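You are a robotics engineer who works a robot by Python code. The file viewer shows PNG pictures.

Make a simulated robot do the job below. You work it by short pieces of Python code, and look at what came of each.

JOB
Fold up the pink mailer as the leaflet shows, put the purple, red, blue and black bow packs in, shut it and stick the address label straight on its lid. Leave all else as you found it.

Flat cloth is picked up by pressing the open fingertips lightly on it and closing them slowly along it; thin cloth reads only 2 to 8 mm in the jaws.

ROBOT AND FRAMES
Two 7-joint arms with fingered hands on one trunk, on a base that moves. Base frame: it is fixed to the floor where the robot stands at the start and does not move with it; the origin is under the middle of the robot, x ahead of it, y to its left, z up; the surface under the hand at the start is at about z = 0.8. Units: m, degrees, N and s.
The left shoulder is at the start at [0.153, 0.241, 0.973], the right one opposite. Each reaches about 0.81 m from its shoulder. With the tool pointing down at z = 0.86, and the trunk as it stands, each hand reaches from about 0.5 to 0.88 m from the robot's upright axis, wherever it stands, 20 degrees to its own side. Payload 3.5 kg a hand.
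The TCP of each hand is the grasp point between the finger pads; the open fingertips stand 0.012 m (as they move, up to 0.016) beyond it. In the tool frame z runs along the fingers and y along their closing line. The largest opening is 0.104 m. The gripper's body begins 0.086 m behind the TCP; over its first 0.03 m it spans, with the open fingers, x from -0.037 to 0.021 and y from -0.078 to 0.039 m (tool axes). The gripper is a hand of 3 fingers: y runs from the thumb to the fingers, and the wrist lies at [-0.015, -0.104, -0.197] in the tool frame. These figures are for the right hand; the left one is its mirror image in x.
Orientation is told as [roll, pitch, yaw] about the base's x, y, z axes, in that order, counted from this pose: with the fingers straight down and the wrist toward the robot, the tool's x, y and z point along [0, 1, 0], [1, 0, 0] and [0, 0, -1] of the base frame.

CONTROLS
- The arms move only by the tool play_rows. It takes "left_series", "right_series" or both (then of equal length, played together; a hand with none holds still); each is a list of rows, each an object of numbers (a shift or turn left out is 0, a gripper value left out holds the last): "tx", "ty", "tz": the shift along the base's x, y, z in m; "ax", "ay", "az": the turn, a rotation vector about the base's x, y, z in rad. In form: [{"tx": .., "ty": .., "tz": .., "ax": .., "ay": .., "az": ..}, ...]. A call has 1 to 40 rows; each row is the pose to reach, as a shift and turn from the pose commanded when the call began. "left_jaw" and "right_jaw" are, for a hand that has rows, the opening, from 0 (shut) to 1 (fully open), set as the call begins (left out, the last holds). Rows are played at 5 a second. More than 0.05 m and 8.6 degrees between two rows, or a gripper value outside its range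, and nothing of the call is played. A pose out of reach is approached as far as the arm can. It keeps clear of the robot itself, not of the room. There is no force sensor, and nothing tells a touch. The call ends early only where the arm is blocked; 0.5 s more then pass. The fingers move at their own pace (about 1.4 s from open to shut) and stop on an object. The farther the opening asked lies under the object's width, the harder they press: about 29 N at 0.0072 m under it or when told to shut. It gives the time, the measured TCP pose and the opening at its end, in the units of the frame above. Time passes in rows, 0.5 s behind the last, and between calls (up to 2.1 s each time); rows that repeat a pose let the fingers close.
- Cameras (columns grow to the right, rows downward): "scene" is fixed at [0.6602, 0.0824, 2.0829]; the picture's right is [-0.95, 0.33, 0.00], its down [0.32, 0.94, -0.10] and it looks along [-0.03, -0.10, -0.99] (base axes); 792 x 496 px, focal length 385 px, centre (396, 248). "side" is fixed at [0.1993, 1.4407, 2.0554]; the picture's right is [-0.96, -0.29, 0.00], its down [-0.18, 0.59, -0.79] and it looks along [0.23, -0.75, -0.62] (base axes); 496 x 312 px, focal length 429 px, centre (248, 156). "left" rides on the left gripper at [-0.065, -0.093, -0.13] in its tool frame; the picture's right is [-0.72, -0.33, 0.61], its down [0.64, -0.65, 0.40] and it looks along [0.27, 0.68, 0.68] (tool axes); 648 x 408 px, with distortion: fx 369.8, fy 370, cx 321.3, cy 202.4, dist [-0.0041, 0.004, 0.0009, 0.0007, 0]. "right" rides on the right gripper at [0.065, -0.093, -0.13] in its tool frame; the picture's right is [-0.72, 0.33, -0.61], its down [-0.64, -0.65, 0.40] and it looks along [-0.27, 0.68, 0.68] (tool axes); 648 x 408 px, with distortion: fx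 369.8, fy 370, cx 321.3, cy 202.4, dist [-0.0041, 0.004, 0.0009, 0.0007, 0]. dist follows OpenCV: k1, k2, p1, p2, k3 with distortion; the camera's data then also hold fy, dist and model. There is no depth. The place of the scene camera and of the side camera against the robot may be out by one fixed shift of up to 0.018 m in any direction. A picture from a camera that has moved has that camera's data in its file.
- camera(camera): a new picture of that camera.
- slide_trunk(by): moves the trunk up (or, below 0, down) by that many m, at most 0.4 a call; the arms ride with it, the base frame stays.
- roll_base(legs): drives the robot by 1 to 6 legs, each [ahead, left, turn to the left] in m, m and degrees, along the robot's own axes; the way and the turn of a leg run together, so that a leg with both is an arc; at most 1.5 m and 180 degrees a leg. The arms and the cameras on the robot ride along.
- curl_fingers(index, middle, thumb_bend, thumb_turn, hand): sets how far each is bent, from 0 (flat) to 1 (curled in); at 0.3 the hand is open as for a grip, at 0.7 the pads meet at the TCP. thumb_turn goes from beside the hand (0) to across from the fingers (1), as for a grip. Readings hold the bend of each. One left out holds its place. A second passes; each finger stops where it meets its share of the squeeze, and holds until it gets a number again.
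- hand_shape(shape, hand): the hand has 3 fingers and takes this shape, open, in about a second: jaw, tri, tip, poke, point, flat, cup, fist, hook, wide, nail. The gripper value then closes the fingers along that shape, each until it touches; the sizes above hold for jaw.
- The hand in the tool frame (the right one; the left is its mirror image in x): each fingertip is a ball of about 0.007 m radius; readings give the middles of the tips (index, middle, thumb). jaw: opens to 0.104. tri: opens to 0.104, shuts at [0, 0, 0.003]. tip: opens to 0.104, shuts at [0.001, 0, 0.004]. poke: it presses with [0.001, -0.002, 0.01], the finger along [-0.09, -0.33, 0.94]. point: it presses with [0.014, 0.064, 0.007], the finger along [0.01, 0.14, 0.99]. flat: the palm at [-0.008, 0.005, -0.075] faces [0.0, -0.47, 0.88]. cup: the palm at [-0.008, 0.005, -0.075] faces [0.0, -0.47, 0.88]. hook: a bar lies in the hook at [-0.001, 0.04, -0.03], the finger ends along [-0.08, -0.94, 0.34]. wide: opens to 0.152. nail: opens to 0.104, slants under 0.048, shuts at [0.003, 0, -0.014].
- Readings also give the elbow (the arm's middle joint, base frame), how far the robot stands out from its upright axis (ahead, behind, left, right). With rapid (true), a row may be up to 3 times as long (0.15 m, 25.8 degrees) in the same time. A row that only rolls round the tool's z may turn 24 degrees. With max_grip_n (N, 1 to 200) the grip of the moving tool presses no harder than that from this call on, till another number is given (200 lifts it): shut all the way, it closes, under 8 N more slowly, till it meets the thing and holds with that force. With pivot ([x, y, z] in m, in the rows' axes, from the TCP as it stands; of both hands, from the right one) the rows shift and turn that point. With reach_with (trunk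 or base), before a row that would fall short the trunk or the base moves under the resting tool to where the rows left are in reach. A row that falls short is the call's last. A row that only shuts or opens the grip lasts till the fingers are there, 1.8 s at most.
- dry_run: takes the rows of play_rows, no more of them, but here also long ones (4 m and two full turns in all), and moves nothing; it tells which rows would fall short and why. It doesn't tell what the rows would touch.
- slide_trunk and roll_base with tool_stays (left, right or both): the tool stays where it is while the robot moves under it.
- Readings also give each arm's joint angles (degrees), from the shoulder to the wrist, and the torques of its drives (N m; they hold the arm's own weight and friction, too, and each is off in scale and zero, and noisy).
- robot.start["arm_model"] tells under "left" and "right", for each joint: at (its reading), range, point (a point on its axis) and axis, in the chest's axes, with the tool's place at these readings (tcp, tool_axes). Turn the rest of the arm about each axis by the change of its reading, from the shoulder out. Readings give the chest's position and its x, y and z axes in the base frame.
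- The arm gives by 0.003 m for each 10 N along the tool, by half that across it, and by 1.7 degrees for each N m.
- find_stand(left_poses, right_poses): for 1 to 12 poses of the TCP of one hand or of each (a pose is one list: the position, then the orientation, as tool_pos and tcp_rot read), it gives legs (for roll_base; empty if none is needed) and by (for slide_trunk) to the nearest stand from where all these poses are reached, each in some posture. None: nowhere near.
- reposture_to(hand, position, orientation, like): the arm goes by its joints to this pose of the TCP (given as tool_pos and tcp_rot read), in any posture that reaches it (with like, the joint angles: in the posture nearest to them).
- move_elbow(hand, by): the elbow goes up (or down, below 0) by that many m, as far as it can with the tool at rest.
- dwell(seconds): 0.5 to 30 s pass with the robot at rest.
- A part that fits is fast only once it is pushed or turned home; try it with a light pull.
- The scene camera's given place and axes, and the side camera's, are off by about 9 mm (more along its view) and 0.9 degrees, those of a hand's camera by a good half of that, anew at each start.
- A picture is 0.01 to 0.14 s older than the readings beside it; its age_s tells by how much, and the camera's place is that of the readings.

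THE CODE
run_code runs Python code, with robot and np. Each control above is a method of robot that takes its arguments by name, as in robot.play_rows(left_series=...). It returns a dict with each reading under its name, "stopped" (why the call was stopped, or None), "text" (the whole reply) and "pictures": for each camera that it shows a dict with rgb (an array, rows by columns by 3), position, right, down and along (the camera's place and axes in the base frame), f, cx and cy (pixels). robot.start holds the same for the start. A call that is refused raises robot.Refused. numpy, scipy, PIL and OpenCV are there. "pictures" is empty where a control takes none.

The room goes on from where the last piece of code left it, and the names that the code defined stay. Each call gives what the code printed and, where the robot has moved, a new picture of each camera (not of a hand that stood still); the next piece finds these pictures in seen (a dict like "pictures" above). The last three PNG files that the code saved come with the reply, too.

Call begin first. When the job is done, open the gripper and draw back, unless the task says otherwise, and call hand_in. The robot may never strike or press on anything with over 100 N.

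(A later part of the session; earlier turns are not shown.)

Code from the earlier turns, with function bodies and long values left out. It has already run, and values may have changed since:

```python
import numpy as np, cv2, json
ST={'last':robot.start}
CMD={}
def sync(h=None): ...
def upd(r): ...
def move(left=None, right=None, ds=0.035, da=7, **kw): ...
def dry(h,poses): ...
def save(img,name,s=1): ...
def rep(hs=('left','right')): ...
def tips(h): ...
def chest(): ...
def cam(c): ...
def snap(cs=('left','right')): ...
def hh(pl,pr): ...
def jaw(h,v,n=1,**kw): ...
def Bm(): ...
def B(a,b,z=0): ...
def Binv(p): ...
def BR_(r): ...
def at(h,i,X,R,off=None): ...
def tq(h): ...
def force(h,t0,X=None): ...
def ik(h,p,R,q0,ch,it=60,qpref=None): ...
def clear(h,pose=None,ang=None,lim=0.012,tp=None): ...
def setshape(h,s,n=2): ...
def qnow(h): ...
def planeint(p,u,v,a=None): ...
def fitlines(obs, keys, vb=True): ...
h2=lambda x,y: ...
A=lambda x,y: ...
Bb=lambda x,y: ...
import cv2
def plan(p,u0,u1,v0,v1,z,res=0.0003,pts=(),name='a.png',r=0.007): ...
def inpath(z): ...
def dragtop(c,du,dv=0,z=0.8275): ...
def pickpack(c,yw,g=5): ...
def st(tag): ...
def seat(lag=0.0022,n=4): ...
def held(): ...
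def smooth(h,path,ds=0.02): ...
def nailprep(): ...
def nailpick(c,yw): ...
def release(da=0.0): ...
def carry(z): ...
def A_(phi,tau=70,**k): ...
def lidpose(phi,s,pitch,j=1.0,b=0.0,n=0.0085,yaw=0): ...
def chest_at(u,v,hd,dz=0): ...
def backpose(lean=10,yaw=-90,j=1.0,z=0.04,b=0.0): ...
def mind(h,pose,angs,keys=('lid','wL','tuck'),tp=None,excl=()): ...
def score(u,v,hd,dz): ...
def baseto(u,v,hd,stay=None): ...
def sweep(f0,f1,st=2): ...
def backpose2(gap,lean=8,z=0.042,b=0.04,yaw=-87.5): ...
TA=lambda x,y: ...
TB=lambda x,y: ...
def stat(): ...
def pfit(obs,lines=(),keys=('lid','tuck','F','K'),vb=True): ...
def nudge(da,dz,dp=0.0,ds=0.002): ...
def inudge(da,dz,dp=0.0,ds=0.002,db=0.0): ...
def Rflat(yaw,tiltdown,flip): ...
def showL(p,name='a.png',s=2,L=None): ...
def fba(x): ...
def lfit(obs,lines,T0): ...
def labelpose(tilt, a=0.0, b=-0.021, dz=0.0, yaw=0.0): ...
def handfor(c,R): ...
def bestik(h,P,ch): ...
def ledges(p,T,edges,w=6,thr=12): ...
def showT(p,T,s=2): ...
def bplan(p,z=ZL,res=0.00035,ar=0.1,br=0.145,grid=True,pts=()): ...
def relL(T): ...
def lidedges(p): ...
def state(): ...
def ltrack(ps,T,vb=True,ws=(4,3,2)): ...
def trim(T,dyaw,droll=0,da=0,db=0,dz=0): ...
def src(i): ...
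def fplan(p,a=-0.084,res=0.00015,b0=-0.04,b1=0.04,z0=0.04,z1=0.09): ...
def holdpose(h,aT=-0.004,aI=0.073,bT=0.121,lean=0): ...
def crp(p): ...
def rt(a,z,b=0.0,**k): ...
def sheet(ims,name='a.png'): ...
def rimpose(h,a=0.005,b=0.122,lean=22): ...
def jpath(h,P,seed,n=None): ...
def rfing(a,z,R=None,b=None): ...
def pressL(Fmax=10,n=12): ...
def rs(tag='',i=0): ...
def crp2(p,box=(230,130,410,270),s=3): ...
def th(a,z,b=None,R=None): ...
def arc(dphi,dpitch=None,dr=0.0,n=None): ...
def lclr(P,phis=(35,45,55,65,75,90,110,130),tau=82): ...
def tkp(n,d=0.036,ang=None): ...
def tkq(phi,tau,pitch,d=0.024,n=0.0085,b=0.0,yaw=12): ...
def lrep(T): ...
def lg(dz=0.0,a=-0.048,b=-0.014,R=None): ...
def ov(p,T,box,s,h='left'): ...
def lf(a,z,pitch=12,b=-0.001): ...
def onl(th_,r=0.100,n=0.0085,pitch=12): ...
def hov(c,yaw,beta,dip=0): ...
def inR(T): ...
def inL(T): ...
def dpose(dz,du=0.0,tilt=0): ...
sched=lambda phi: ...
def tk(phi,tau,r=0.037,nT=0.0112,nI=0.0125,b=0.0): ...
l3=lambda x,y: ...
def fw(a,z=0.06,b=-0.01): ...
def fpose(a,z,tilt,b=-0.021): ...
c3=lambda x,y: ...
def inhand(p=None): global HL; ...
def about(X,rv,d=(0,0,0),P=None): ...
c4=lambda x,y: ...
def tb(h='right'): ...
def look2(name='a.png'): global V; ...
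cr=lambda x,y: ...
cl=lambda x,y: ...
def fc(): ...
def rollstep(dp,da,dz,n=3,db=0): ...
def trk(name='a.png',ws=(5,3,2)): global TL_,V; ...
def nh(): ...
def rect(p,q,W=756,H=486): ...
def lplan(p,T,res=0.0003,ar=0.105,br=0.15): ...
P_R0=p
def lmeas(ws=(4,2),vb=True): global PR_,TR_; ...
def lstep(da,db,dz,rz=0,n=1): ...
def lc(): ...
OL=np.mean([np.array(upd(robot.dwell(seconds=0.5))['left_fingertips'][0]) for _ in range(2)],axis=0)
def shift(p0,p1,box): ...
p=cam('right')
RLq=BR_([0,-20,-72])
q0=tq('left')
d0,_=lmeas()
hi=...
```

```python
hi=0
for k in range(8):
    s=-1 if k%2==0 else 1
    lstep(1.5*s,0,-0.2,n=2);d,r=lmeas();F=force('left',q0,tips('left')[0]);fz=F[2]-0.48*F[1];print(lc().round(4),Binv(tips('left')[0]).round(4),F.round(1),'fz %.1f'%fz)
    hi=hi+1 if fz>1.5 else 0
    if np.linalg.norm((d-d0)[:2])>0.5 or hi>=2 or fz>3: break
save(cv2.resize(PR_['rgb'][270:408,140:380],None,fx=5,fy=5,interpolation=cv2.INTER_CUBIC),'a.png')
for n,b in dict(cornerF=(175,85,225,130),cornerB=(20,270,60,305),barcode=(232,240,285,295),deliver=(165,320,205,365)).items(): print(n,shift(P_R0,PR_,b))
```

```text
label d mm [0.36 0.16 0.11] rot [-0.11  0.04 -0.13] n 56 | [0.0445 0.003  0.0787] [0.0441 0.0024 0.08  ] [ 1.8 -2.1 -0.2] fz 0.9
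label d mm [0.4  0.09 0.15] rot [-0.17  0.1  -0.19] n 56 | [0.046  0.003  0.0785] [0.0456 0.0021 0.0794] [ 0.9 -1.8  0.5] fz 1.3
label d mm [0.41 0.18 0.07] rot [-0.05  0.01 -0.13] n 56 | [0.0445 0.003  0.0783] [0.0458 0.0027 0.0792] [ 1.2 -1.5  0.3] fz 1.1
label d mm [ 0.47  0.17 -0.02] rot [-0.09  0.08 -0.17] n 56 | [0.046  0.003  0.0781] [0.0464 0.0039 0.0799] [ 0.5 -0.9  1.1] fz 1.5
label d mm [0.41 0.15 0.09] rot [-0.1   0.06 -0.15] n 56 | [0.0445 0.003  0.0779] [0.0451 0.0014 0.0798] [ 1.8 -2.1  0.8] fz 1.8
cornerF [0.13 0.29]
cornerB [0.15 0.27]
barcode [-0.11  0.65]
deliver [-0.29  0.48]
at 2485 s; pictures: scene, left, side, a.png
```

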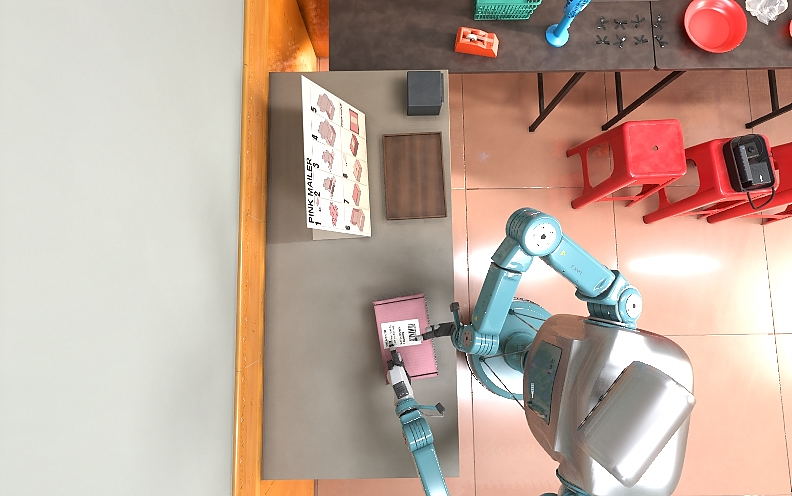

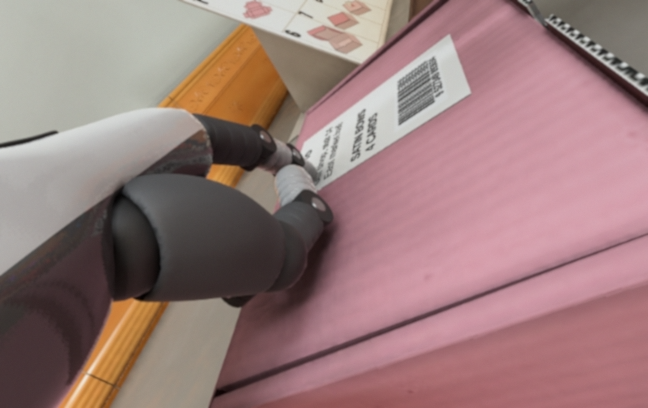

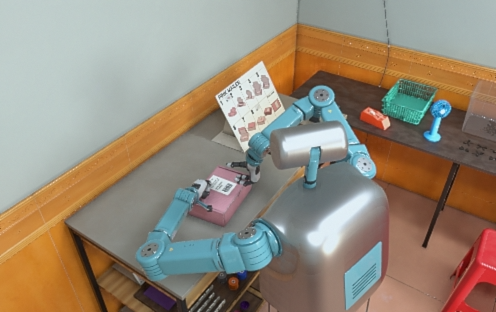

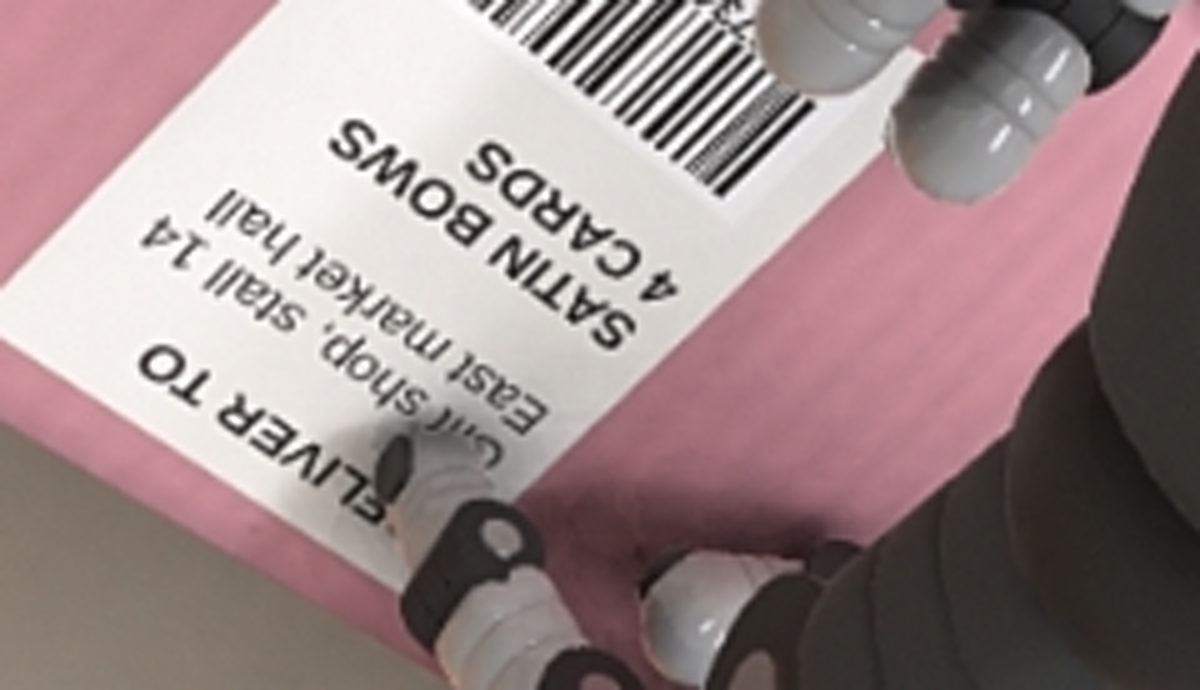

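```python
def shf():
    print({n:shift(P_R0,PR_,b).tolist() for n,b in dict(cornerF=(175,85,225,130),cornerB=(20,270,60,305),barcode=(232,240,285,295),deliver=(165,320,205,365)).items()})
for k in range(4):
    lstep(-2,-0.5,-0.05,n=2);d,r=lmeas();F=force('left',q0,tips('left')[0]);fz=F[2]-0.48*F[1];print(lc().round(4),Binv(tips('left')[0]).round(4),F.round(1),'fz %.1f'%fz);shf()
save(cv2.resize(PR_['rgb'][270:408,140:380],None,fx=5,fy=5,interpolation=cv2.INTER_CUBIC),'a.png')
```

```text
label d mm [0.33 0.12 0.13] rot [-0.14  0.07 -0.14] n 56 | [0.0425 0.0025 0.0779] [0.0427 0.0024 0.079 ] [ 1.9 -1.1  0.9] fz 1.4
{'cornerF': [0.1599999964237213, 0.25], 'cornerB': [0.1899999976158142, 0.1899999976158142], 'barcode': [-0.09000000357627869, 0.5600000023841858], 'deliver': [-0.23999999463558197, 0.41999998688697815]}
label d mm [0.36 0.12 0.13] rot [-0.13  0.08 -0.16] n 56 | [0.0405 0.002  0.0778] [0.0414 0.0015 0.0797] [ 1.7 -0.7  1.4] fz 1.7
{'cornerF': [0.11999999731779099, 0.25], 'cornerB': [0.17000000178813934, 0.1899999976158142], 'barcode': [-0.11999999731779099, 0.6000000238418579], 'deliver': [-0.28999999165534973, 0.38999998569488525]}
label d mm [0.4  0.13 0.01] rot [-0.08  0.04 -0.17] n 56 | [0.0385 0.0015 0.0778] [0.0367 0.0001 0.0783] [ 2.7 -2.   0.2] fz 1.2
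{'cornerF': [0.15000000596046448, 0.20000000298023224], 'cornerB': [0.20000000298023224, 0.1899999976158142], 'barcode': [-0.07000000029802322, 0.550000011920929], 'deliver': [-0.2800000011920929, 0.33000001311302185]}
label d mm [0.36 0.18 0.11] rot [-0.09  0.04 -0.13] n 56 | [0.0365 0.001  0.0777] [ 0.0362 -0.0007  0.0792] [ 2.  -2.2  0.4] fz 1.5
{'cornerF': [0.20000000298023224, 0.28999999165534973], 'cornerB': [0.2800000011920929, 0.23999999463558197], 'barcode': [-0.05000000074505806, 0.6399999856948853], 'deliver': [-0.20000000298023224, 0.47999998927116394]}
at 2488 s; pictures: scene, left, side, a.png
```

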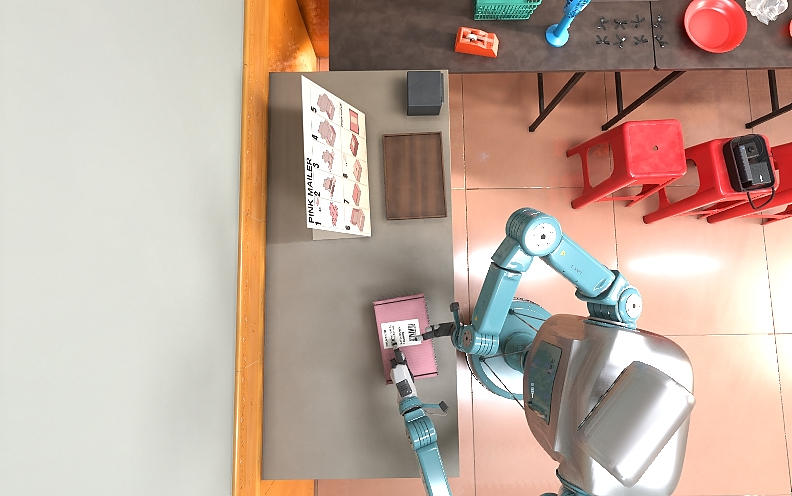

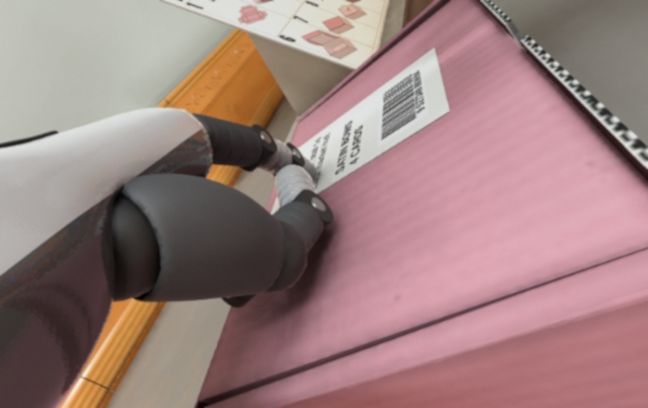

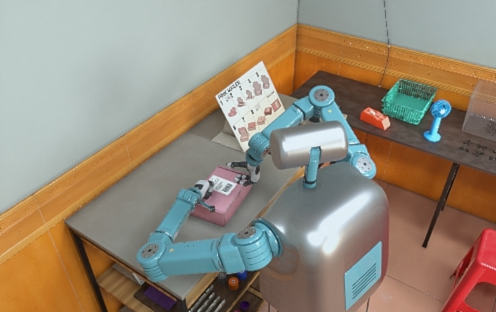

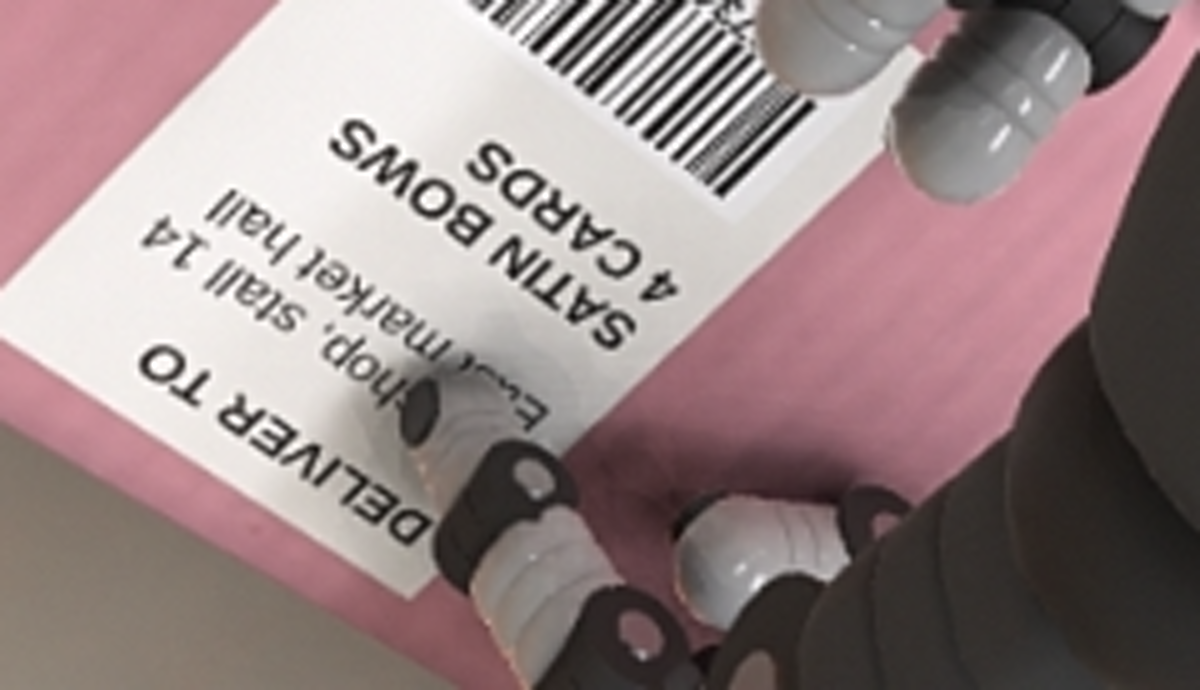

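```python
lstep(0,0,5,n=2)
P=at('left',0,B(0.003,0.028,0.083),RLq,OL);print(hh(P,CMD['right']),clear('left',P,None,0.012))
move(left=P,ds=0.012)
lstep(0,0,-3,n=2)
q0=tq('left')
def FZ():
    F=force('left',q0,tips('left')[0]);return F,F[2]-0.48*F[1]
for k in range(14):
    lstep(0,0,-0.3);F,fz=FZ();print(lc().round(4),Binv(tips('left')[0]).round(4),F.round(1),'fz %.1f'%fz)
    if fz>1.1: break
d,r=lmeas()
save(cv2.resize(PR_['rgb'][230:408,140:400],None,fx=5,fy=5,interpolation=cv2.INTER_CUBIC),'a.png')
```

```text
0.08061888098062124 ['lid-idx13 3']
[0.003  0.028  0.0797] [0.0038 0.0287 0.0806] [ 1.3 -1.9 -1. ] fz -0.1
[0.003  0.028  0.0794] [0.0037 0.0287 0.0807] [ 1.1 -1.8 -0.9] fz -0.0
[0.003  0.028  0.0791] [0.0013 0.0296 0.08  ] [ 0.9 -2.4 -1. ] fz 0.1
[0.003  0.028  0.0788] [0.0014 0.0296 0.0801] [ 1.  -2.5 -1. ] fz 0.1
[0.003  0.028  0.0785] [0.0016 0.0297 0.0801] [ 1.1 -2.4 -1. ] fz 0.1
[0.003  0.028  0.0782] [0.002  0.026  0.0801] [ 1.2 -2.2 -0.7] fz 0.3
[0.003  0.028  0.0779] [0.0024 0.0278 0.0793] [ 1.2 -1.3 -0.6] fz -0.0
[0.003  0.028  0.0776] [0.0004 0.0276 0.0782] [ 1.5 -3.5 -1.4] fz 0.3
[0.003  0.028  0.0773] [0.0004 0.0277 0.0782] [ 1.8 -3.2 -1.4] fz 0.2
[0.003 0.028 0.077] [0.0025 0.0284 0.0778] [ 1.1 -2.  -0.5] fz 0.5
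[0.003  0.028  0.0767] [0.0013 0.0288 0.0774] [ 1.4 -2.4 -0.4] fz 0.8
[0.003  0.028  0.0764] [0.0036 0.0285 0.0776] [ 1.2 -3.  -0.4] fz 1.1
[0.003  0.028  0.0761] [0.0039 0.0281 0.0774] [0.  0.1 1.5] fz 1.4
label d mm [0.33 0.01 0.17] rot [-0.14  0.   -0.17] n 56 |
at 2496 s; pictures: scene, left, side, a.png
```

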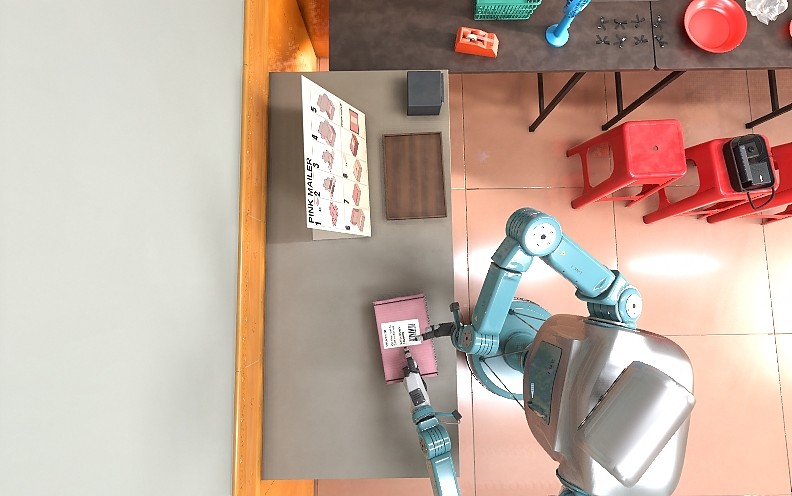

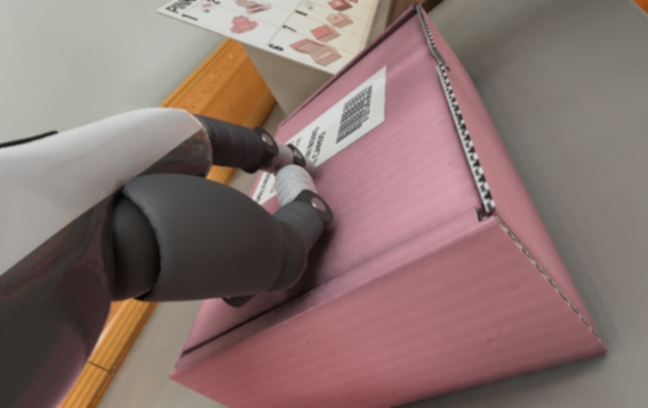

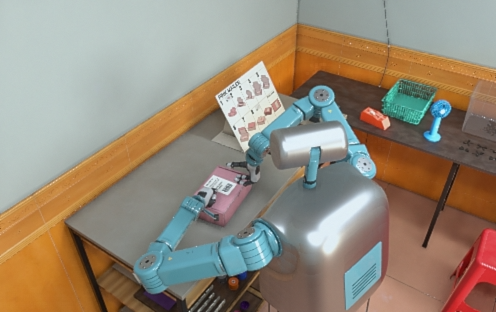

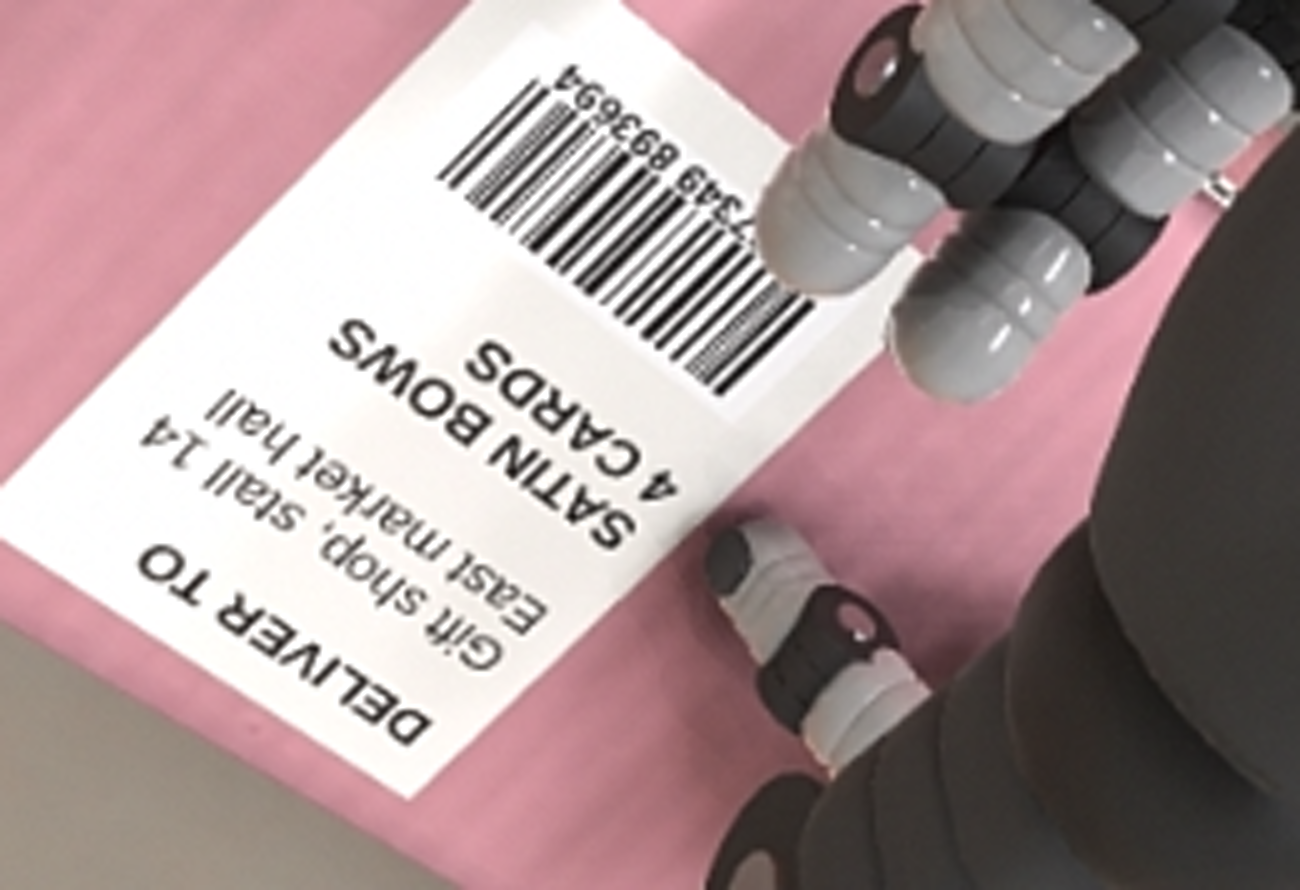

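```python
def shf():
    print({n:[round(float(x),2) for x in shift(P_R0,PR_,b)] for n,b in dict(cF=(175,85,225,130),cB=(20,270,60,305),bar=(232,240,285,295),dl=(165,320,205,365)).items()})
lstep(0,0,0.3)
d0,_=lmeas(vb=False)
for k in range(11):
    lstep(0,-1.5,0,n=1);d,r=lmeas();F,fz=FZ();print(lc().round(4),Binv(tips('left')[0]).round(4),F.round(1),'fz %.1f'%fz);shf()
    if np.linalg.norm((d-d0)[:2])>1.5: break
save(cv2.resize(PR_['rgb'][230:408,140:400],None,fx=5,fy=5,interpolation=cv2.INTER_CUBIC),'a.png')
```

```text
label d mm [ 0.49  0.01 -0.08] rot [-0.07 -0.06 -0.17] n 56 | [0.003  0.0265 0.0764] [0.0026 0.0285 0.0789] [ 1.5 -1.4  2.4] fz 3.1
{'cF': [-0.12, 0.21], 'cB': [-0.04, 0.14], 'bar': [-0.37, 0.46], 'dl': [-0.52, 0.35]}
label d mm [ 0.41 -0.08  0.16] rot [-0.19 -0.01 -0.17] n 56 | [0.003  0.025  0.0764] [0.0022 0.0256 0.0774] [0.3 0.8 3. ] fz 2.6
{'cF': [-0.17, 0.22], 'cB': [-0.09, 0.15], 'bar': [-0.42, 0.49], 'dl': [-0.56, 0.42]}
label d mm [ 0.53  0.08 -0.17] rot [-0.05 -0.05 -0.16] n 51 | [0.003  0.0235 0.0764] [0.0016 0.0229 0.0773] [ 0.4 -0.7  1.8] fz 2.1
{'cF': [-0.04, 0.27], 'cB': [0.1, 0.19], 'bar': [-0.31, 0.51], 'dl': [-0.42, 0.34]}
label d mm [ 0.5   0.05 -0.16] rot [-0.08 -0.1  -0.16] n 51 | [0.003  0.022  0.0764] [0.0032 0.0232 0.0785] [-0.   0.8  2.8] fz 2.4
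{'cF': [-0.09, 0.18], 'cB': [-0.03, 0.14], 'bar': [-0.32, 0.44], 'dl': [-0.47, 0.38]}
label d mm [ 0.48  0.06 -0.1 ] rot [-0.09 -0.07 -0.16] n 51 | [0.003  0.0205 0.0764] [0.0024 0.0212 0.0776] [ 1.  -0.6  2.1] fz 2.4
{'cF': [-0.03, 0.25], 'cB': [0.05, 0.18], 'bar': [-0.28, 0.49], 'dl': [-0.44, 0.35]}
label d mm [ 0.52  0.02 -0.12] rot [-0.09 -0.07 -0.14] n 48 | [0.003  0.019  0.0764] [0.0018 0.0189 0.0777] [ 3.4 -3.4  0.6] fz 2.3
{'cF': [-0.12, 0.2], 'cB': [-0.05, 0.13], 'bar': [-0.37, 0.46], 'dl': [-0.52, 0.4]}
label d mm [ 0.51 -0.12 -0.13] rot [-0.1  -0.07 -0.14] n 48 | [0.003  0.0175 0.0764] [0.0016 0.0177 0.0784] [ 0.8 -0.7  1.7] fz 2.0
{'cF': [-0.25, 0.01], 'cB': [-0.17, -0.04], 'bar': [-0.49, 0.31], 'dl': [-0.63, 0.27]}
label d mm [ 0.48 -0.06 -0.02] rot [-0.15 -0.04 -0.16] n 48 | [0.003  0.016  0.0764] [0.0018 0.0124 0.0766] [ 0.2 -0.5  1.8] fz 2.0
{'cF': [-0.18, 0.12], 'cB': [-0.14, 0.11], 'bar': [-0.42, 0.42], 'dl': [-0.58, 0.37]}
label d mm [ 0.48  0.11 -0.11] rot [-0.15 -0.09 -0.16] n 48 | [0.003  0.0145 0.0764] [0.0035 0.0129 0.0771] [ 0.7 -1.7  2.1] fz 2.9
{'cF': [0.01, 0.24], 'cB': [0.08, 0.19], 'bar': [-0.22, 0.52], 'dl': [-0.41, 0.44]}
label d mm [ 0.29 -0.12  0.24] rot [-0.28 -0.04 -0.14] n 48 | [0.003  0.013  0.0764] [0.0022 0.0132 0.0764] [ 1.9 -1.2  2.9] fz 3.5
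{'cF': [-0.13, -0.0], 'cB': [-0.19, 0.04], 'bar': [-0.35, 0.36], 'dl': [-0.55, 0.39]}
label d mm [ 0.57 -0.35 -0.26] rot [-0.16 -0.08 -0.13] n 47 | [0.003  0.0115 0.0764] [0.0034 0.0119 0.0773] [ 1.6 -1.   3.2] fz 3.6
{'cF': [-0.54, -0.23], 'cB': [-0.56, -0.3], 'bar': [-0.84, 0.14], 'dl': [-0.99, 0.05]}
at 2504 s; pictures: scene, left, side, a.png
```

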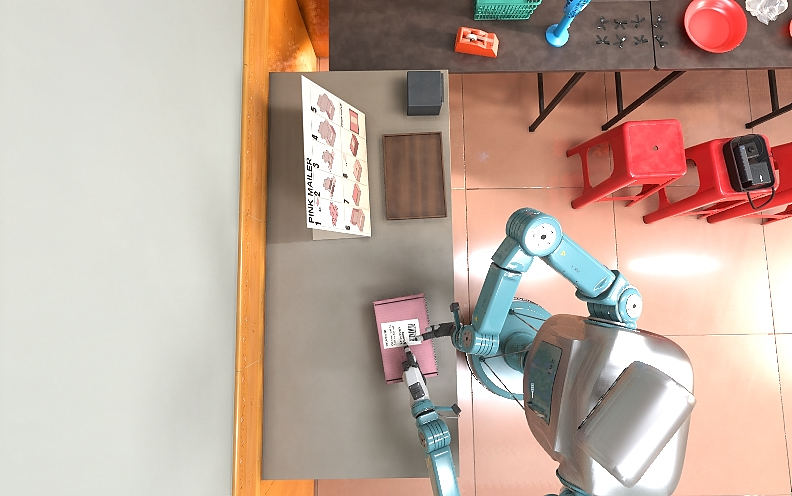

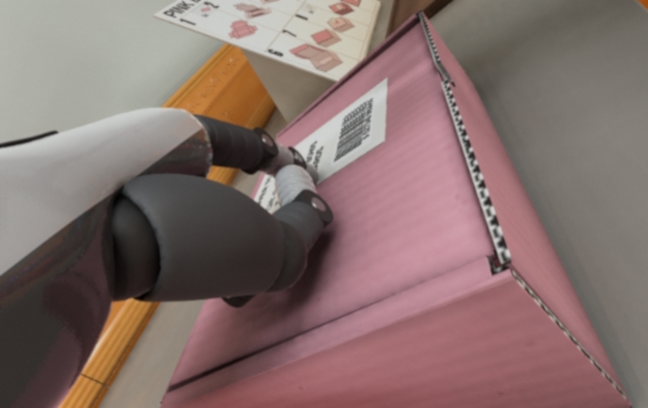

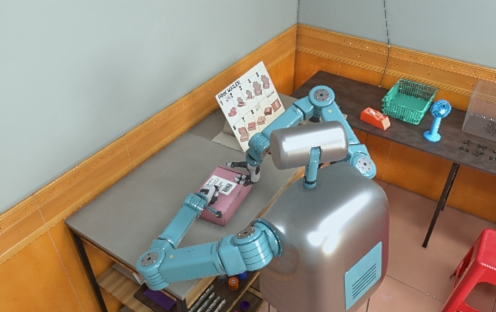

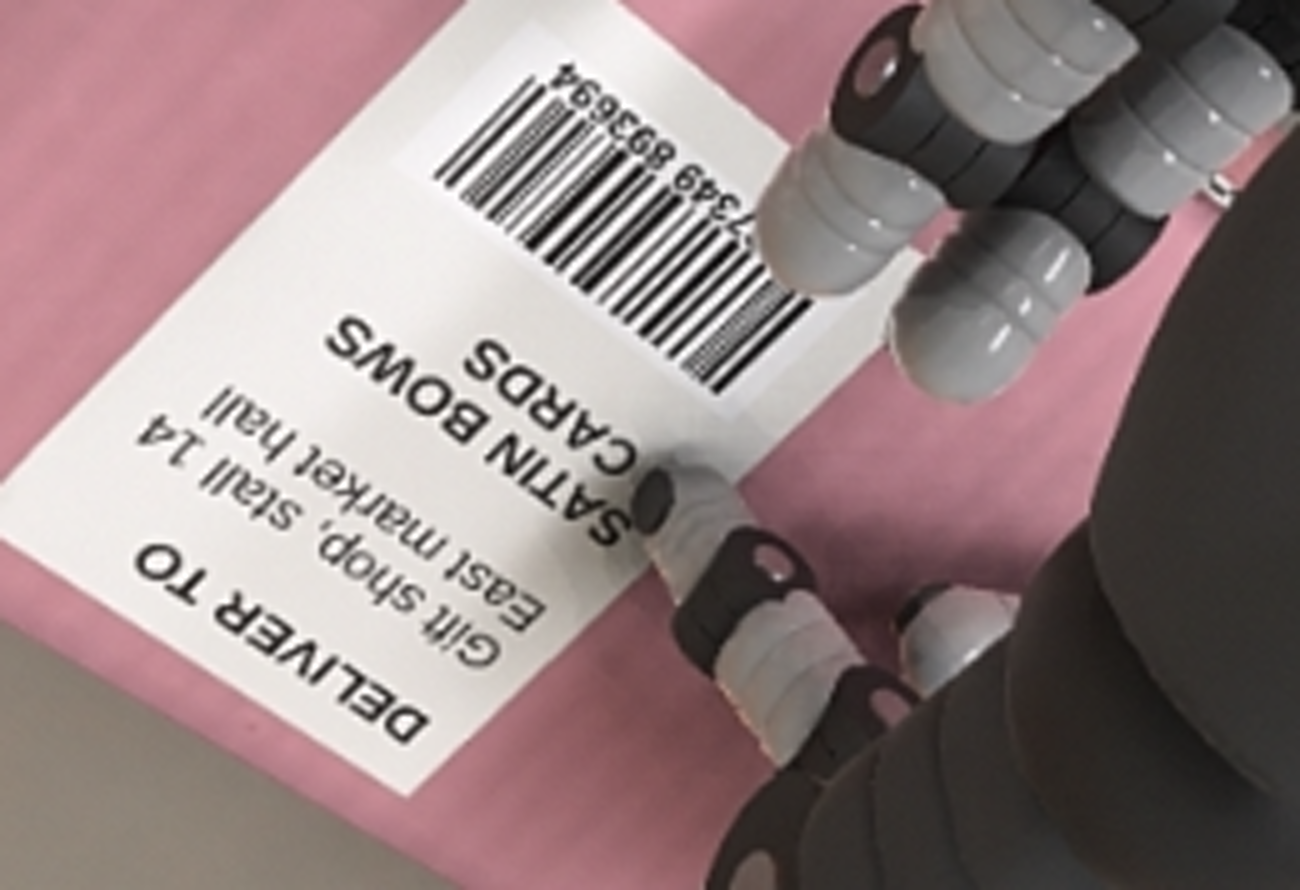

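```python
lstep(0,0,4,n=2);lstep(0,20,45,n=3)
setshape('left','poke');sync('left')
OL=np.array([-0.001,0.001,0.003])
RLr=BR_([0,-32,-68])
print(dry('right',[about(fc(),[0,-6,0],(-0.04,0,0.015))]).split('\n')[0])
rollstep(-6,-0.04,0.015,3)
PTS=[(0.008,-0.0215),(0.048,-0.0215),(0.05,-0.047),(0.008,-0.047),(-0.033,-0.047),(-0.033,-0.0215),(-0.033,0.004)]
for a,b in PTS:
    P=at('left',0,B(a,b,0.080),RLr,OL);q,e=ik('left',*P,qnow('left'),chest());print((a,b),q.round(0),round(e,1),'hh',round(hh(P,CMD['right']),3),clear('left',P,None,0.012))
def press(a,b,fmax=6.5):
    z0=0.0838+(a-0.045)*0.025
    move(left=at('left',0,B(a,b,z0+0.012),RLr,OL),ds=0.015)
    move(left=at('left',0,B(a,b,z0+0.002),RLr,OL),ds=0.004)
    t0=tq('left');out=[]
    for k in range(10):
        lstep(0,0,-0.8);F=force('left',t0,tips('left')[0]);out.append(round(F[2],1))
        if F[2]>fmax: break
    upd(robot.dwell(seconds=1.0));F=force('left',t0,tips('left')[0])
    print((a,b),'z %.4f'%lc()[2],out,F.round(1))
    p=cam('right')
    move(left=at('left',0,B(a,b,z0+0.012),RLr,OL),ds=0.004)
    return p
pp=press(*PTS[0])
save(np.hstack([bplan(pp),bplan(cam('right'))]),'a.png')
```

```text
left poke [0.71, 0.93, 1.0, 1.0] [[-0.0019, -0.0003, 0.0031], [0.009, -0.0034, -0.0453], [-0.0061, -0.0032, -0.0406]]
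every row is in reach
tilt [  -2.2   61.6 -173.1] cmd [-0.1074 -0.0232  0.1529]
(0.008, -0.0215) [ 65.  31. -68. 106.  29. -36.  34.] 0.0 hh 0.066 ['lid-idx13 -1']
(0.048, -0.0215) [ 69.  30. -69.  98.  38. -30.  26.] 0.0 hh 0.083 ['lid-idx13 -1']
(0.05, -0.047) [ 70.  26. -69.  93.  37. -30.  26.] 0.0 hh 0.06 ['lid-idx13 -1']
(0.008, -0.047) [ 67.  26. -70. 102.  27. -36.  36.] 0.0 hh 0.05 ['lid-idx13 -1']
(-0.033, -0.047) [ 63.  26. -69. 110.  20. -42.  40.] 0.0 hh 0.03 ['lid-idx13 -1']
(-0.033, -0.0215) [ 60.  30. -66. 114.  22. -42.  37.] 0.0 hh 0.035 ['lid-idx13 -1']
(-0.033, 0.004) [ 59.  35. -65. 118.  23. -41.  37.] 0.0 hh 0.048 ['lid-idx13 -1']
(0.008, -0.0215) z 0.0769 [np.float64(1.4), np.float64(1.6), np.float64(0.6), np.float64(1.9), np.float64(0.7), np.float64(2.0), np.float64(1.2), np.float64(2.1), np.float64(2.1), np.float64(5.2)] [-0.7  0.8  5. ]
at 2523 s; pictures: scene, right, left, side, a.png
```

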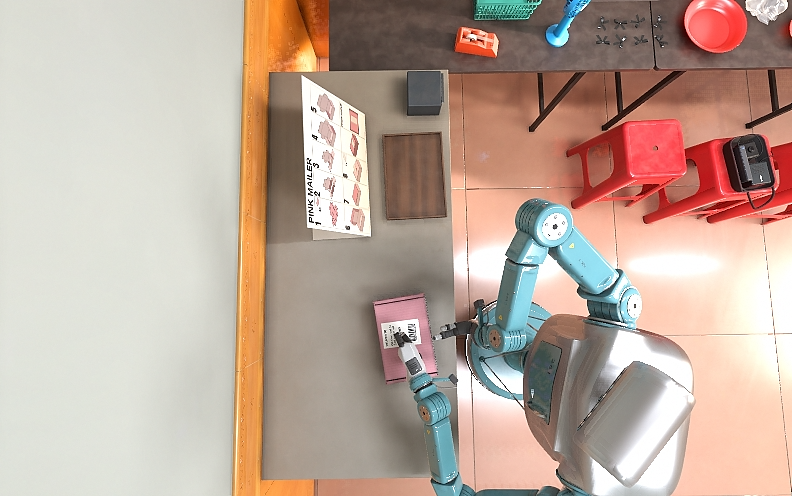

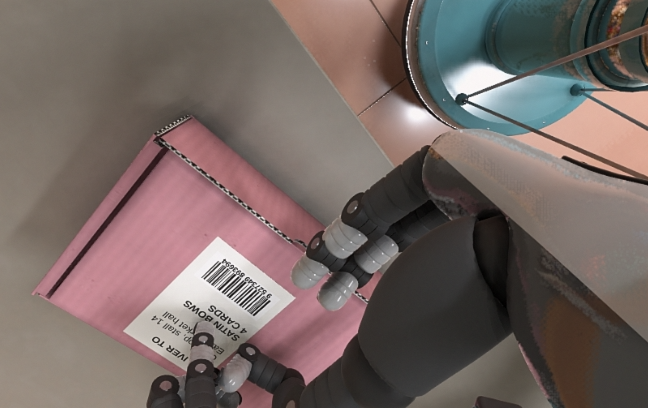

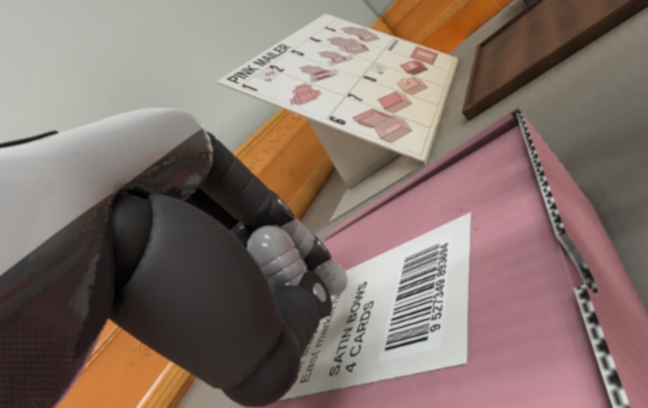

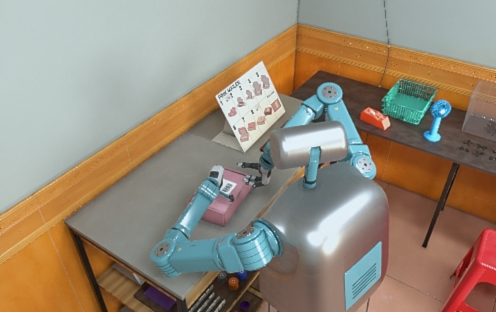

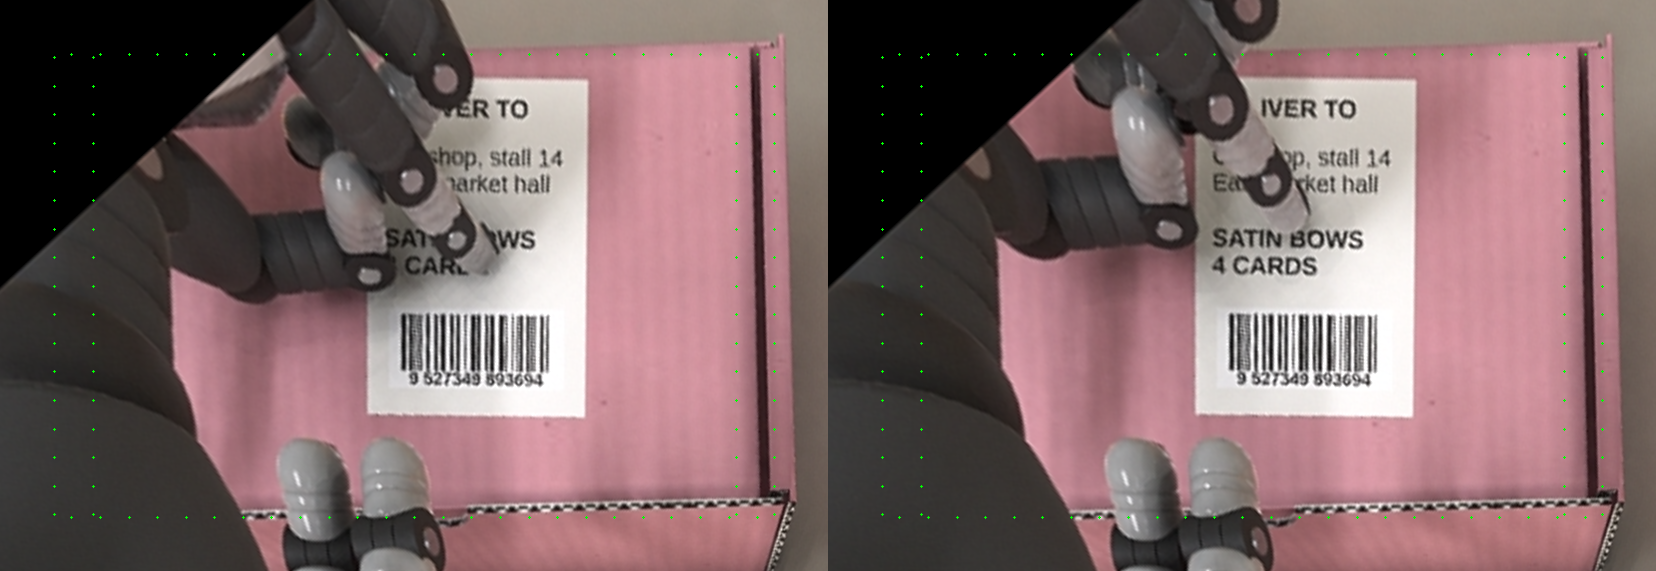

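```python
def press(a,b,fmax=7.0):
    z0=0.0790+(a-0.008)*0.025
    move(left=at('left',0,B(a,b,z0+0.012),RLr,OL),ds=0.015)
    move(left=at('left',0,B(a,b,z0+0.003),RLr,OL),ds=0.004)
    t0=tq('left');out=[]
    for k in range(11):
        lstep(0,0,-0.7);F=force('left',t0,tips('left')[0]);out.append(round(float(F[2]),1))
        if F[2]>fmax: break
    upd(robot.dwell(seconds=1.0));F=force('left',t0,tips('left')[0])
    print((a,b),'z %.4f'%lc()[2],out,F.round(1))
    p=cam('right')
    move(left=at('left',0,B(a,b,z0+0.012),RLr,OL),ds=0.004)
    return p
pps=[press(*x) for x in PTS]
move(left=at('left',0,B(0.0,0.12,0.14),RLr,OL),ds=0.02)
save(np.hstack([bplan(pps[4]),bplan(cam('right'))]),'a.png')
```

```text
(0.008, -0.0215) z 0.0750 [0.1, 1.5, -0.1, 1.0, 1.4, 2.7, 3.2, 5.7, 6.2, 7.2] [1.2 0.7 7.2]
(0.048, -0.0215) z 0.0753 [-1.5, -1.3, 0.6, 0.1, 0.4, 0.9, 1.4, 3.4, 5.4, 5.1, 7.9] [ 1.6 -0.4  6.9]
(0.05, -0.047) z 0.0753 [-0.1, -0.3, 0.1, 0.4, 1.8, 1.1, 2.9, 4.2, 4.7, 5.2, 7.4] [ 3.7 -2.3  6.8]
(0.008, -0.047) z 0.0757 [-1.0, -0.8, -0.6, 0.7, 0.4, 0.4, 3.3, 5.7, 11.6] [-1.3  0.5  9.5]
(-0.033, -0.047) z 0.0733 [-0.8, -0.0, -0.3, 0.1, 0.2, 1.3, 1.5, 2.9, 5.2, 5.4, 5.2] [ 1.5 -2.2  5.1]
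(-0.033, -0.0215) z 0.0733 [0.1, -0.2, -1.2, -0.5, 1.0, 2.2, 3.4, 4.0, 5.3, 6.6, 7.3] [0.1 1.2 8.3]
(-0.033, 0.004) z 0.0740 [1.8, 1.4, 1.5, 1.7, 2.5, 2.3, 4.3, 5.2, 5.5, 7.5] [-1.5  3.3  8.3]
at 2591 s; pictures: scene, left, side, a.png
```

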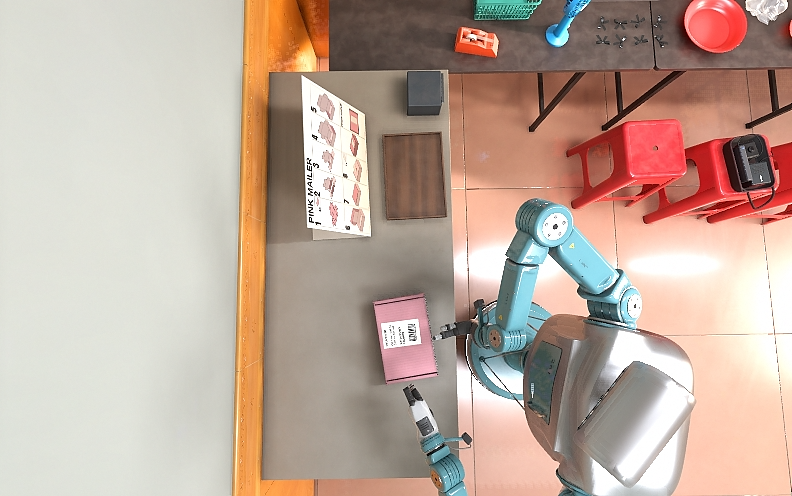

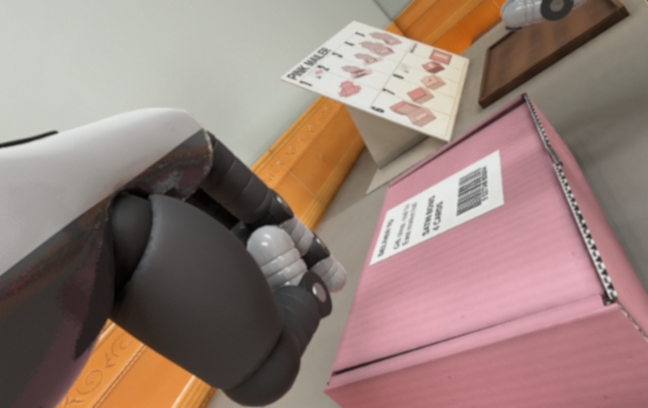

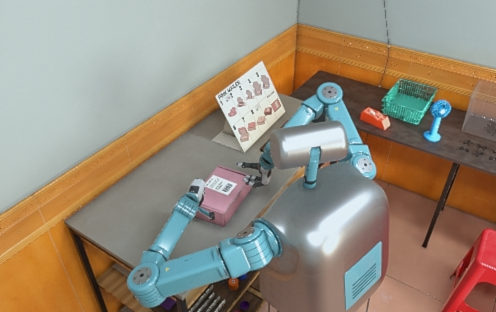

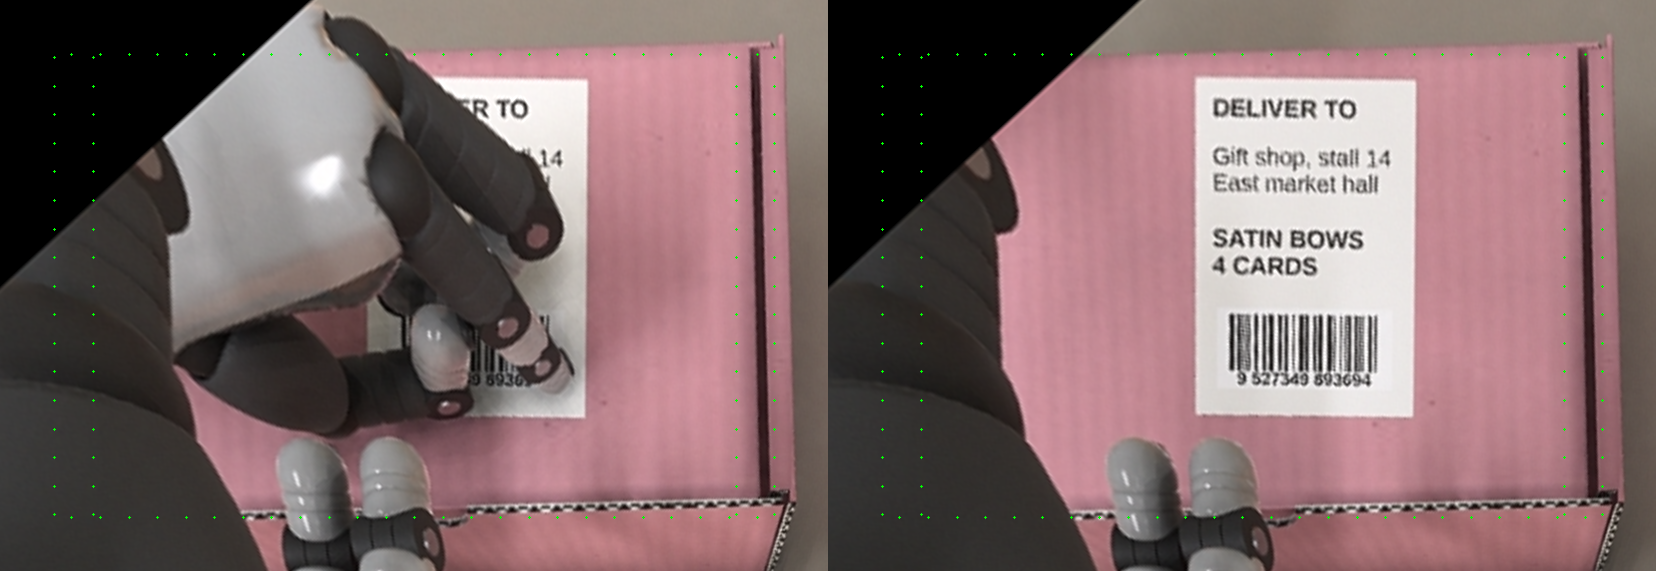

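```python
Pl=(CMD['left'][0]+np.array([-0.02,0.05,0.06]),CMD['left'][1]);Pr=(CMD['right'][0]+Bm()@[-0.02,0,0.04],CMD['right'][1])
print(dry('left',[Pl]).split('\n')[0],dry('right',[Pr]).split('\n')[0])
move(left=Pl,right=Pr,ds=0.02)
jaw('right',1.0,8,max_grip_n=200);setshape('left','jaw');jaw('left',1.0,4,max_grip_n=200)
upd(robot.dwell(seconds=10))
rep()
V=snap(('left','right','scene','side'))
s0=robot.start['pictures']['scene']['rgb'];s1=V['scene']['rgb']
save(np.hstack([cv2.resize(x[50:490,240:480],None,fx=2.4,fy=2.4,interpolation=cv2.INTER_CUBIC) for x in (s0,s1)]),'a.png')
save(np.hstack([s0[:260,440:],s1[:260,440:]]),'b.png',2)
save(np.hstack([V['left']['rgb'],V['right']['rgb']]),'c.png')
```

```text
every row is in reach every row is in reach
left jaw [0.31, 0.3, 0.34, 0.97] [[-0.0059, 0.0576, 0.0027], [0.0114, 0.059, 0.0032], [-0.0004, -0.0589, 0.0015]]
left pos [0.5399 0.6192 1.0015] rpy [  0.2 -32.  -60.3] gap 0.098 err [ 0.0014 -0.0002 -0.002 ] aerr [ 0.1 -0.1 -0. ] 
   q [78.1, 74.6, -65.4, 134.7, 65.3, -28.6, 22.9] elb [0.3409 1.0464 1.0878] bend [0.31, 0.3, 0.34, 0.97]
right pos [0.4524 0.4049 1.0008] rpy [  -2.5   61.6 -173.4] gap 0.1015 err [ 0.001  -0.0003 -0.0002] aerr [ 0.2  0.  -0. ] 
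   q [136.6, 32.8, -108.5, 135.7, 86.5, -65.1, -96.7] elb [0.2654 0.1364 1.2654] bend [0.3, 0.3, 0.32, 0.97]
at 2608 s; pictures: scene, right, left, side, a.png, b.png, c.png
```

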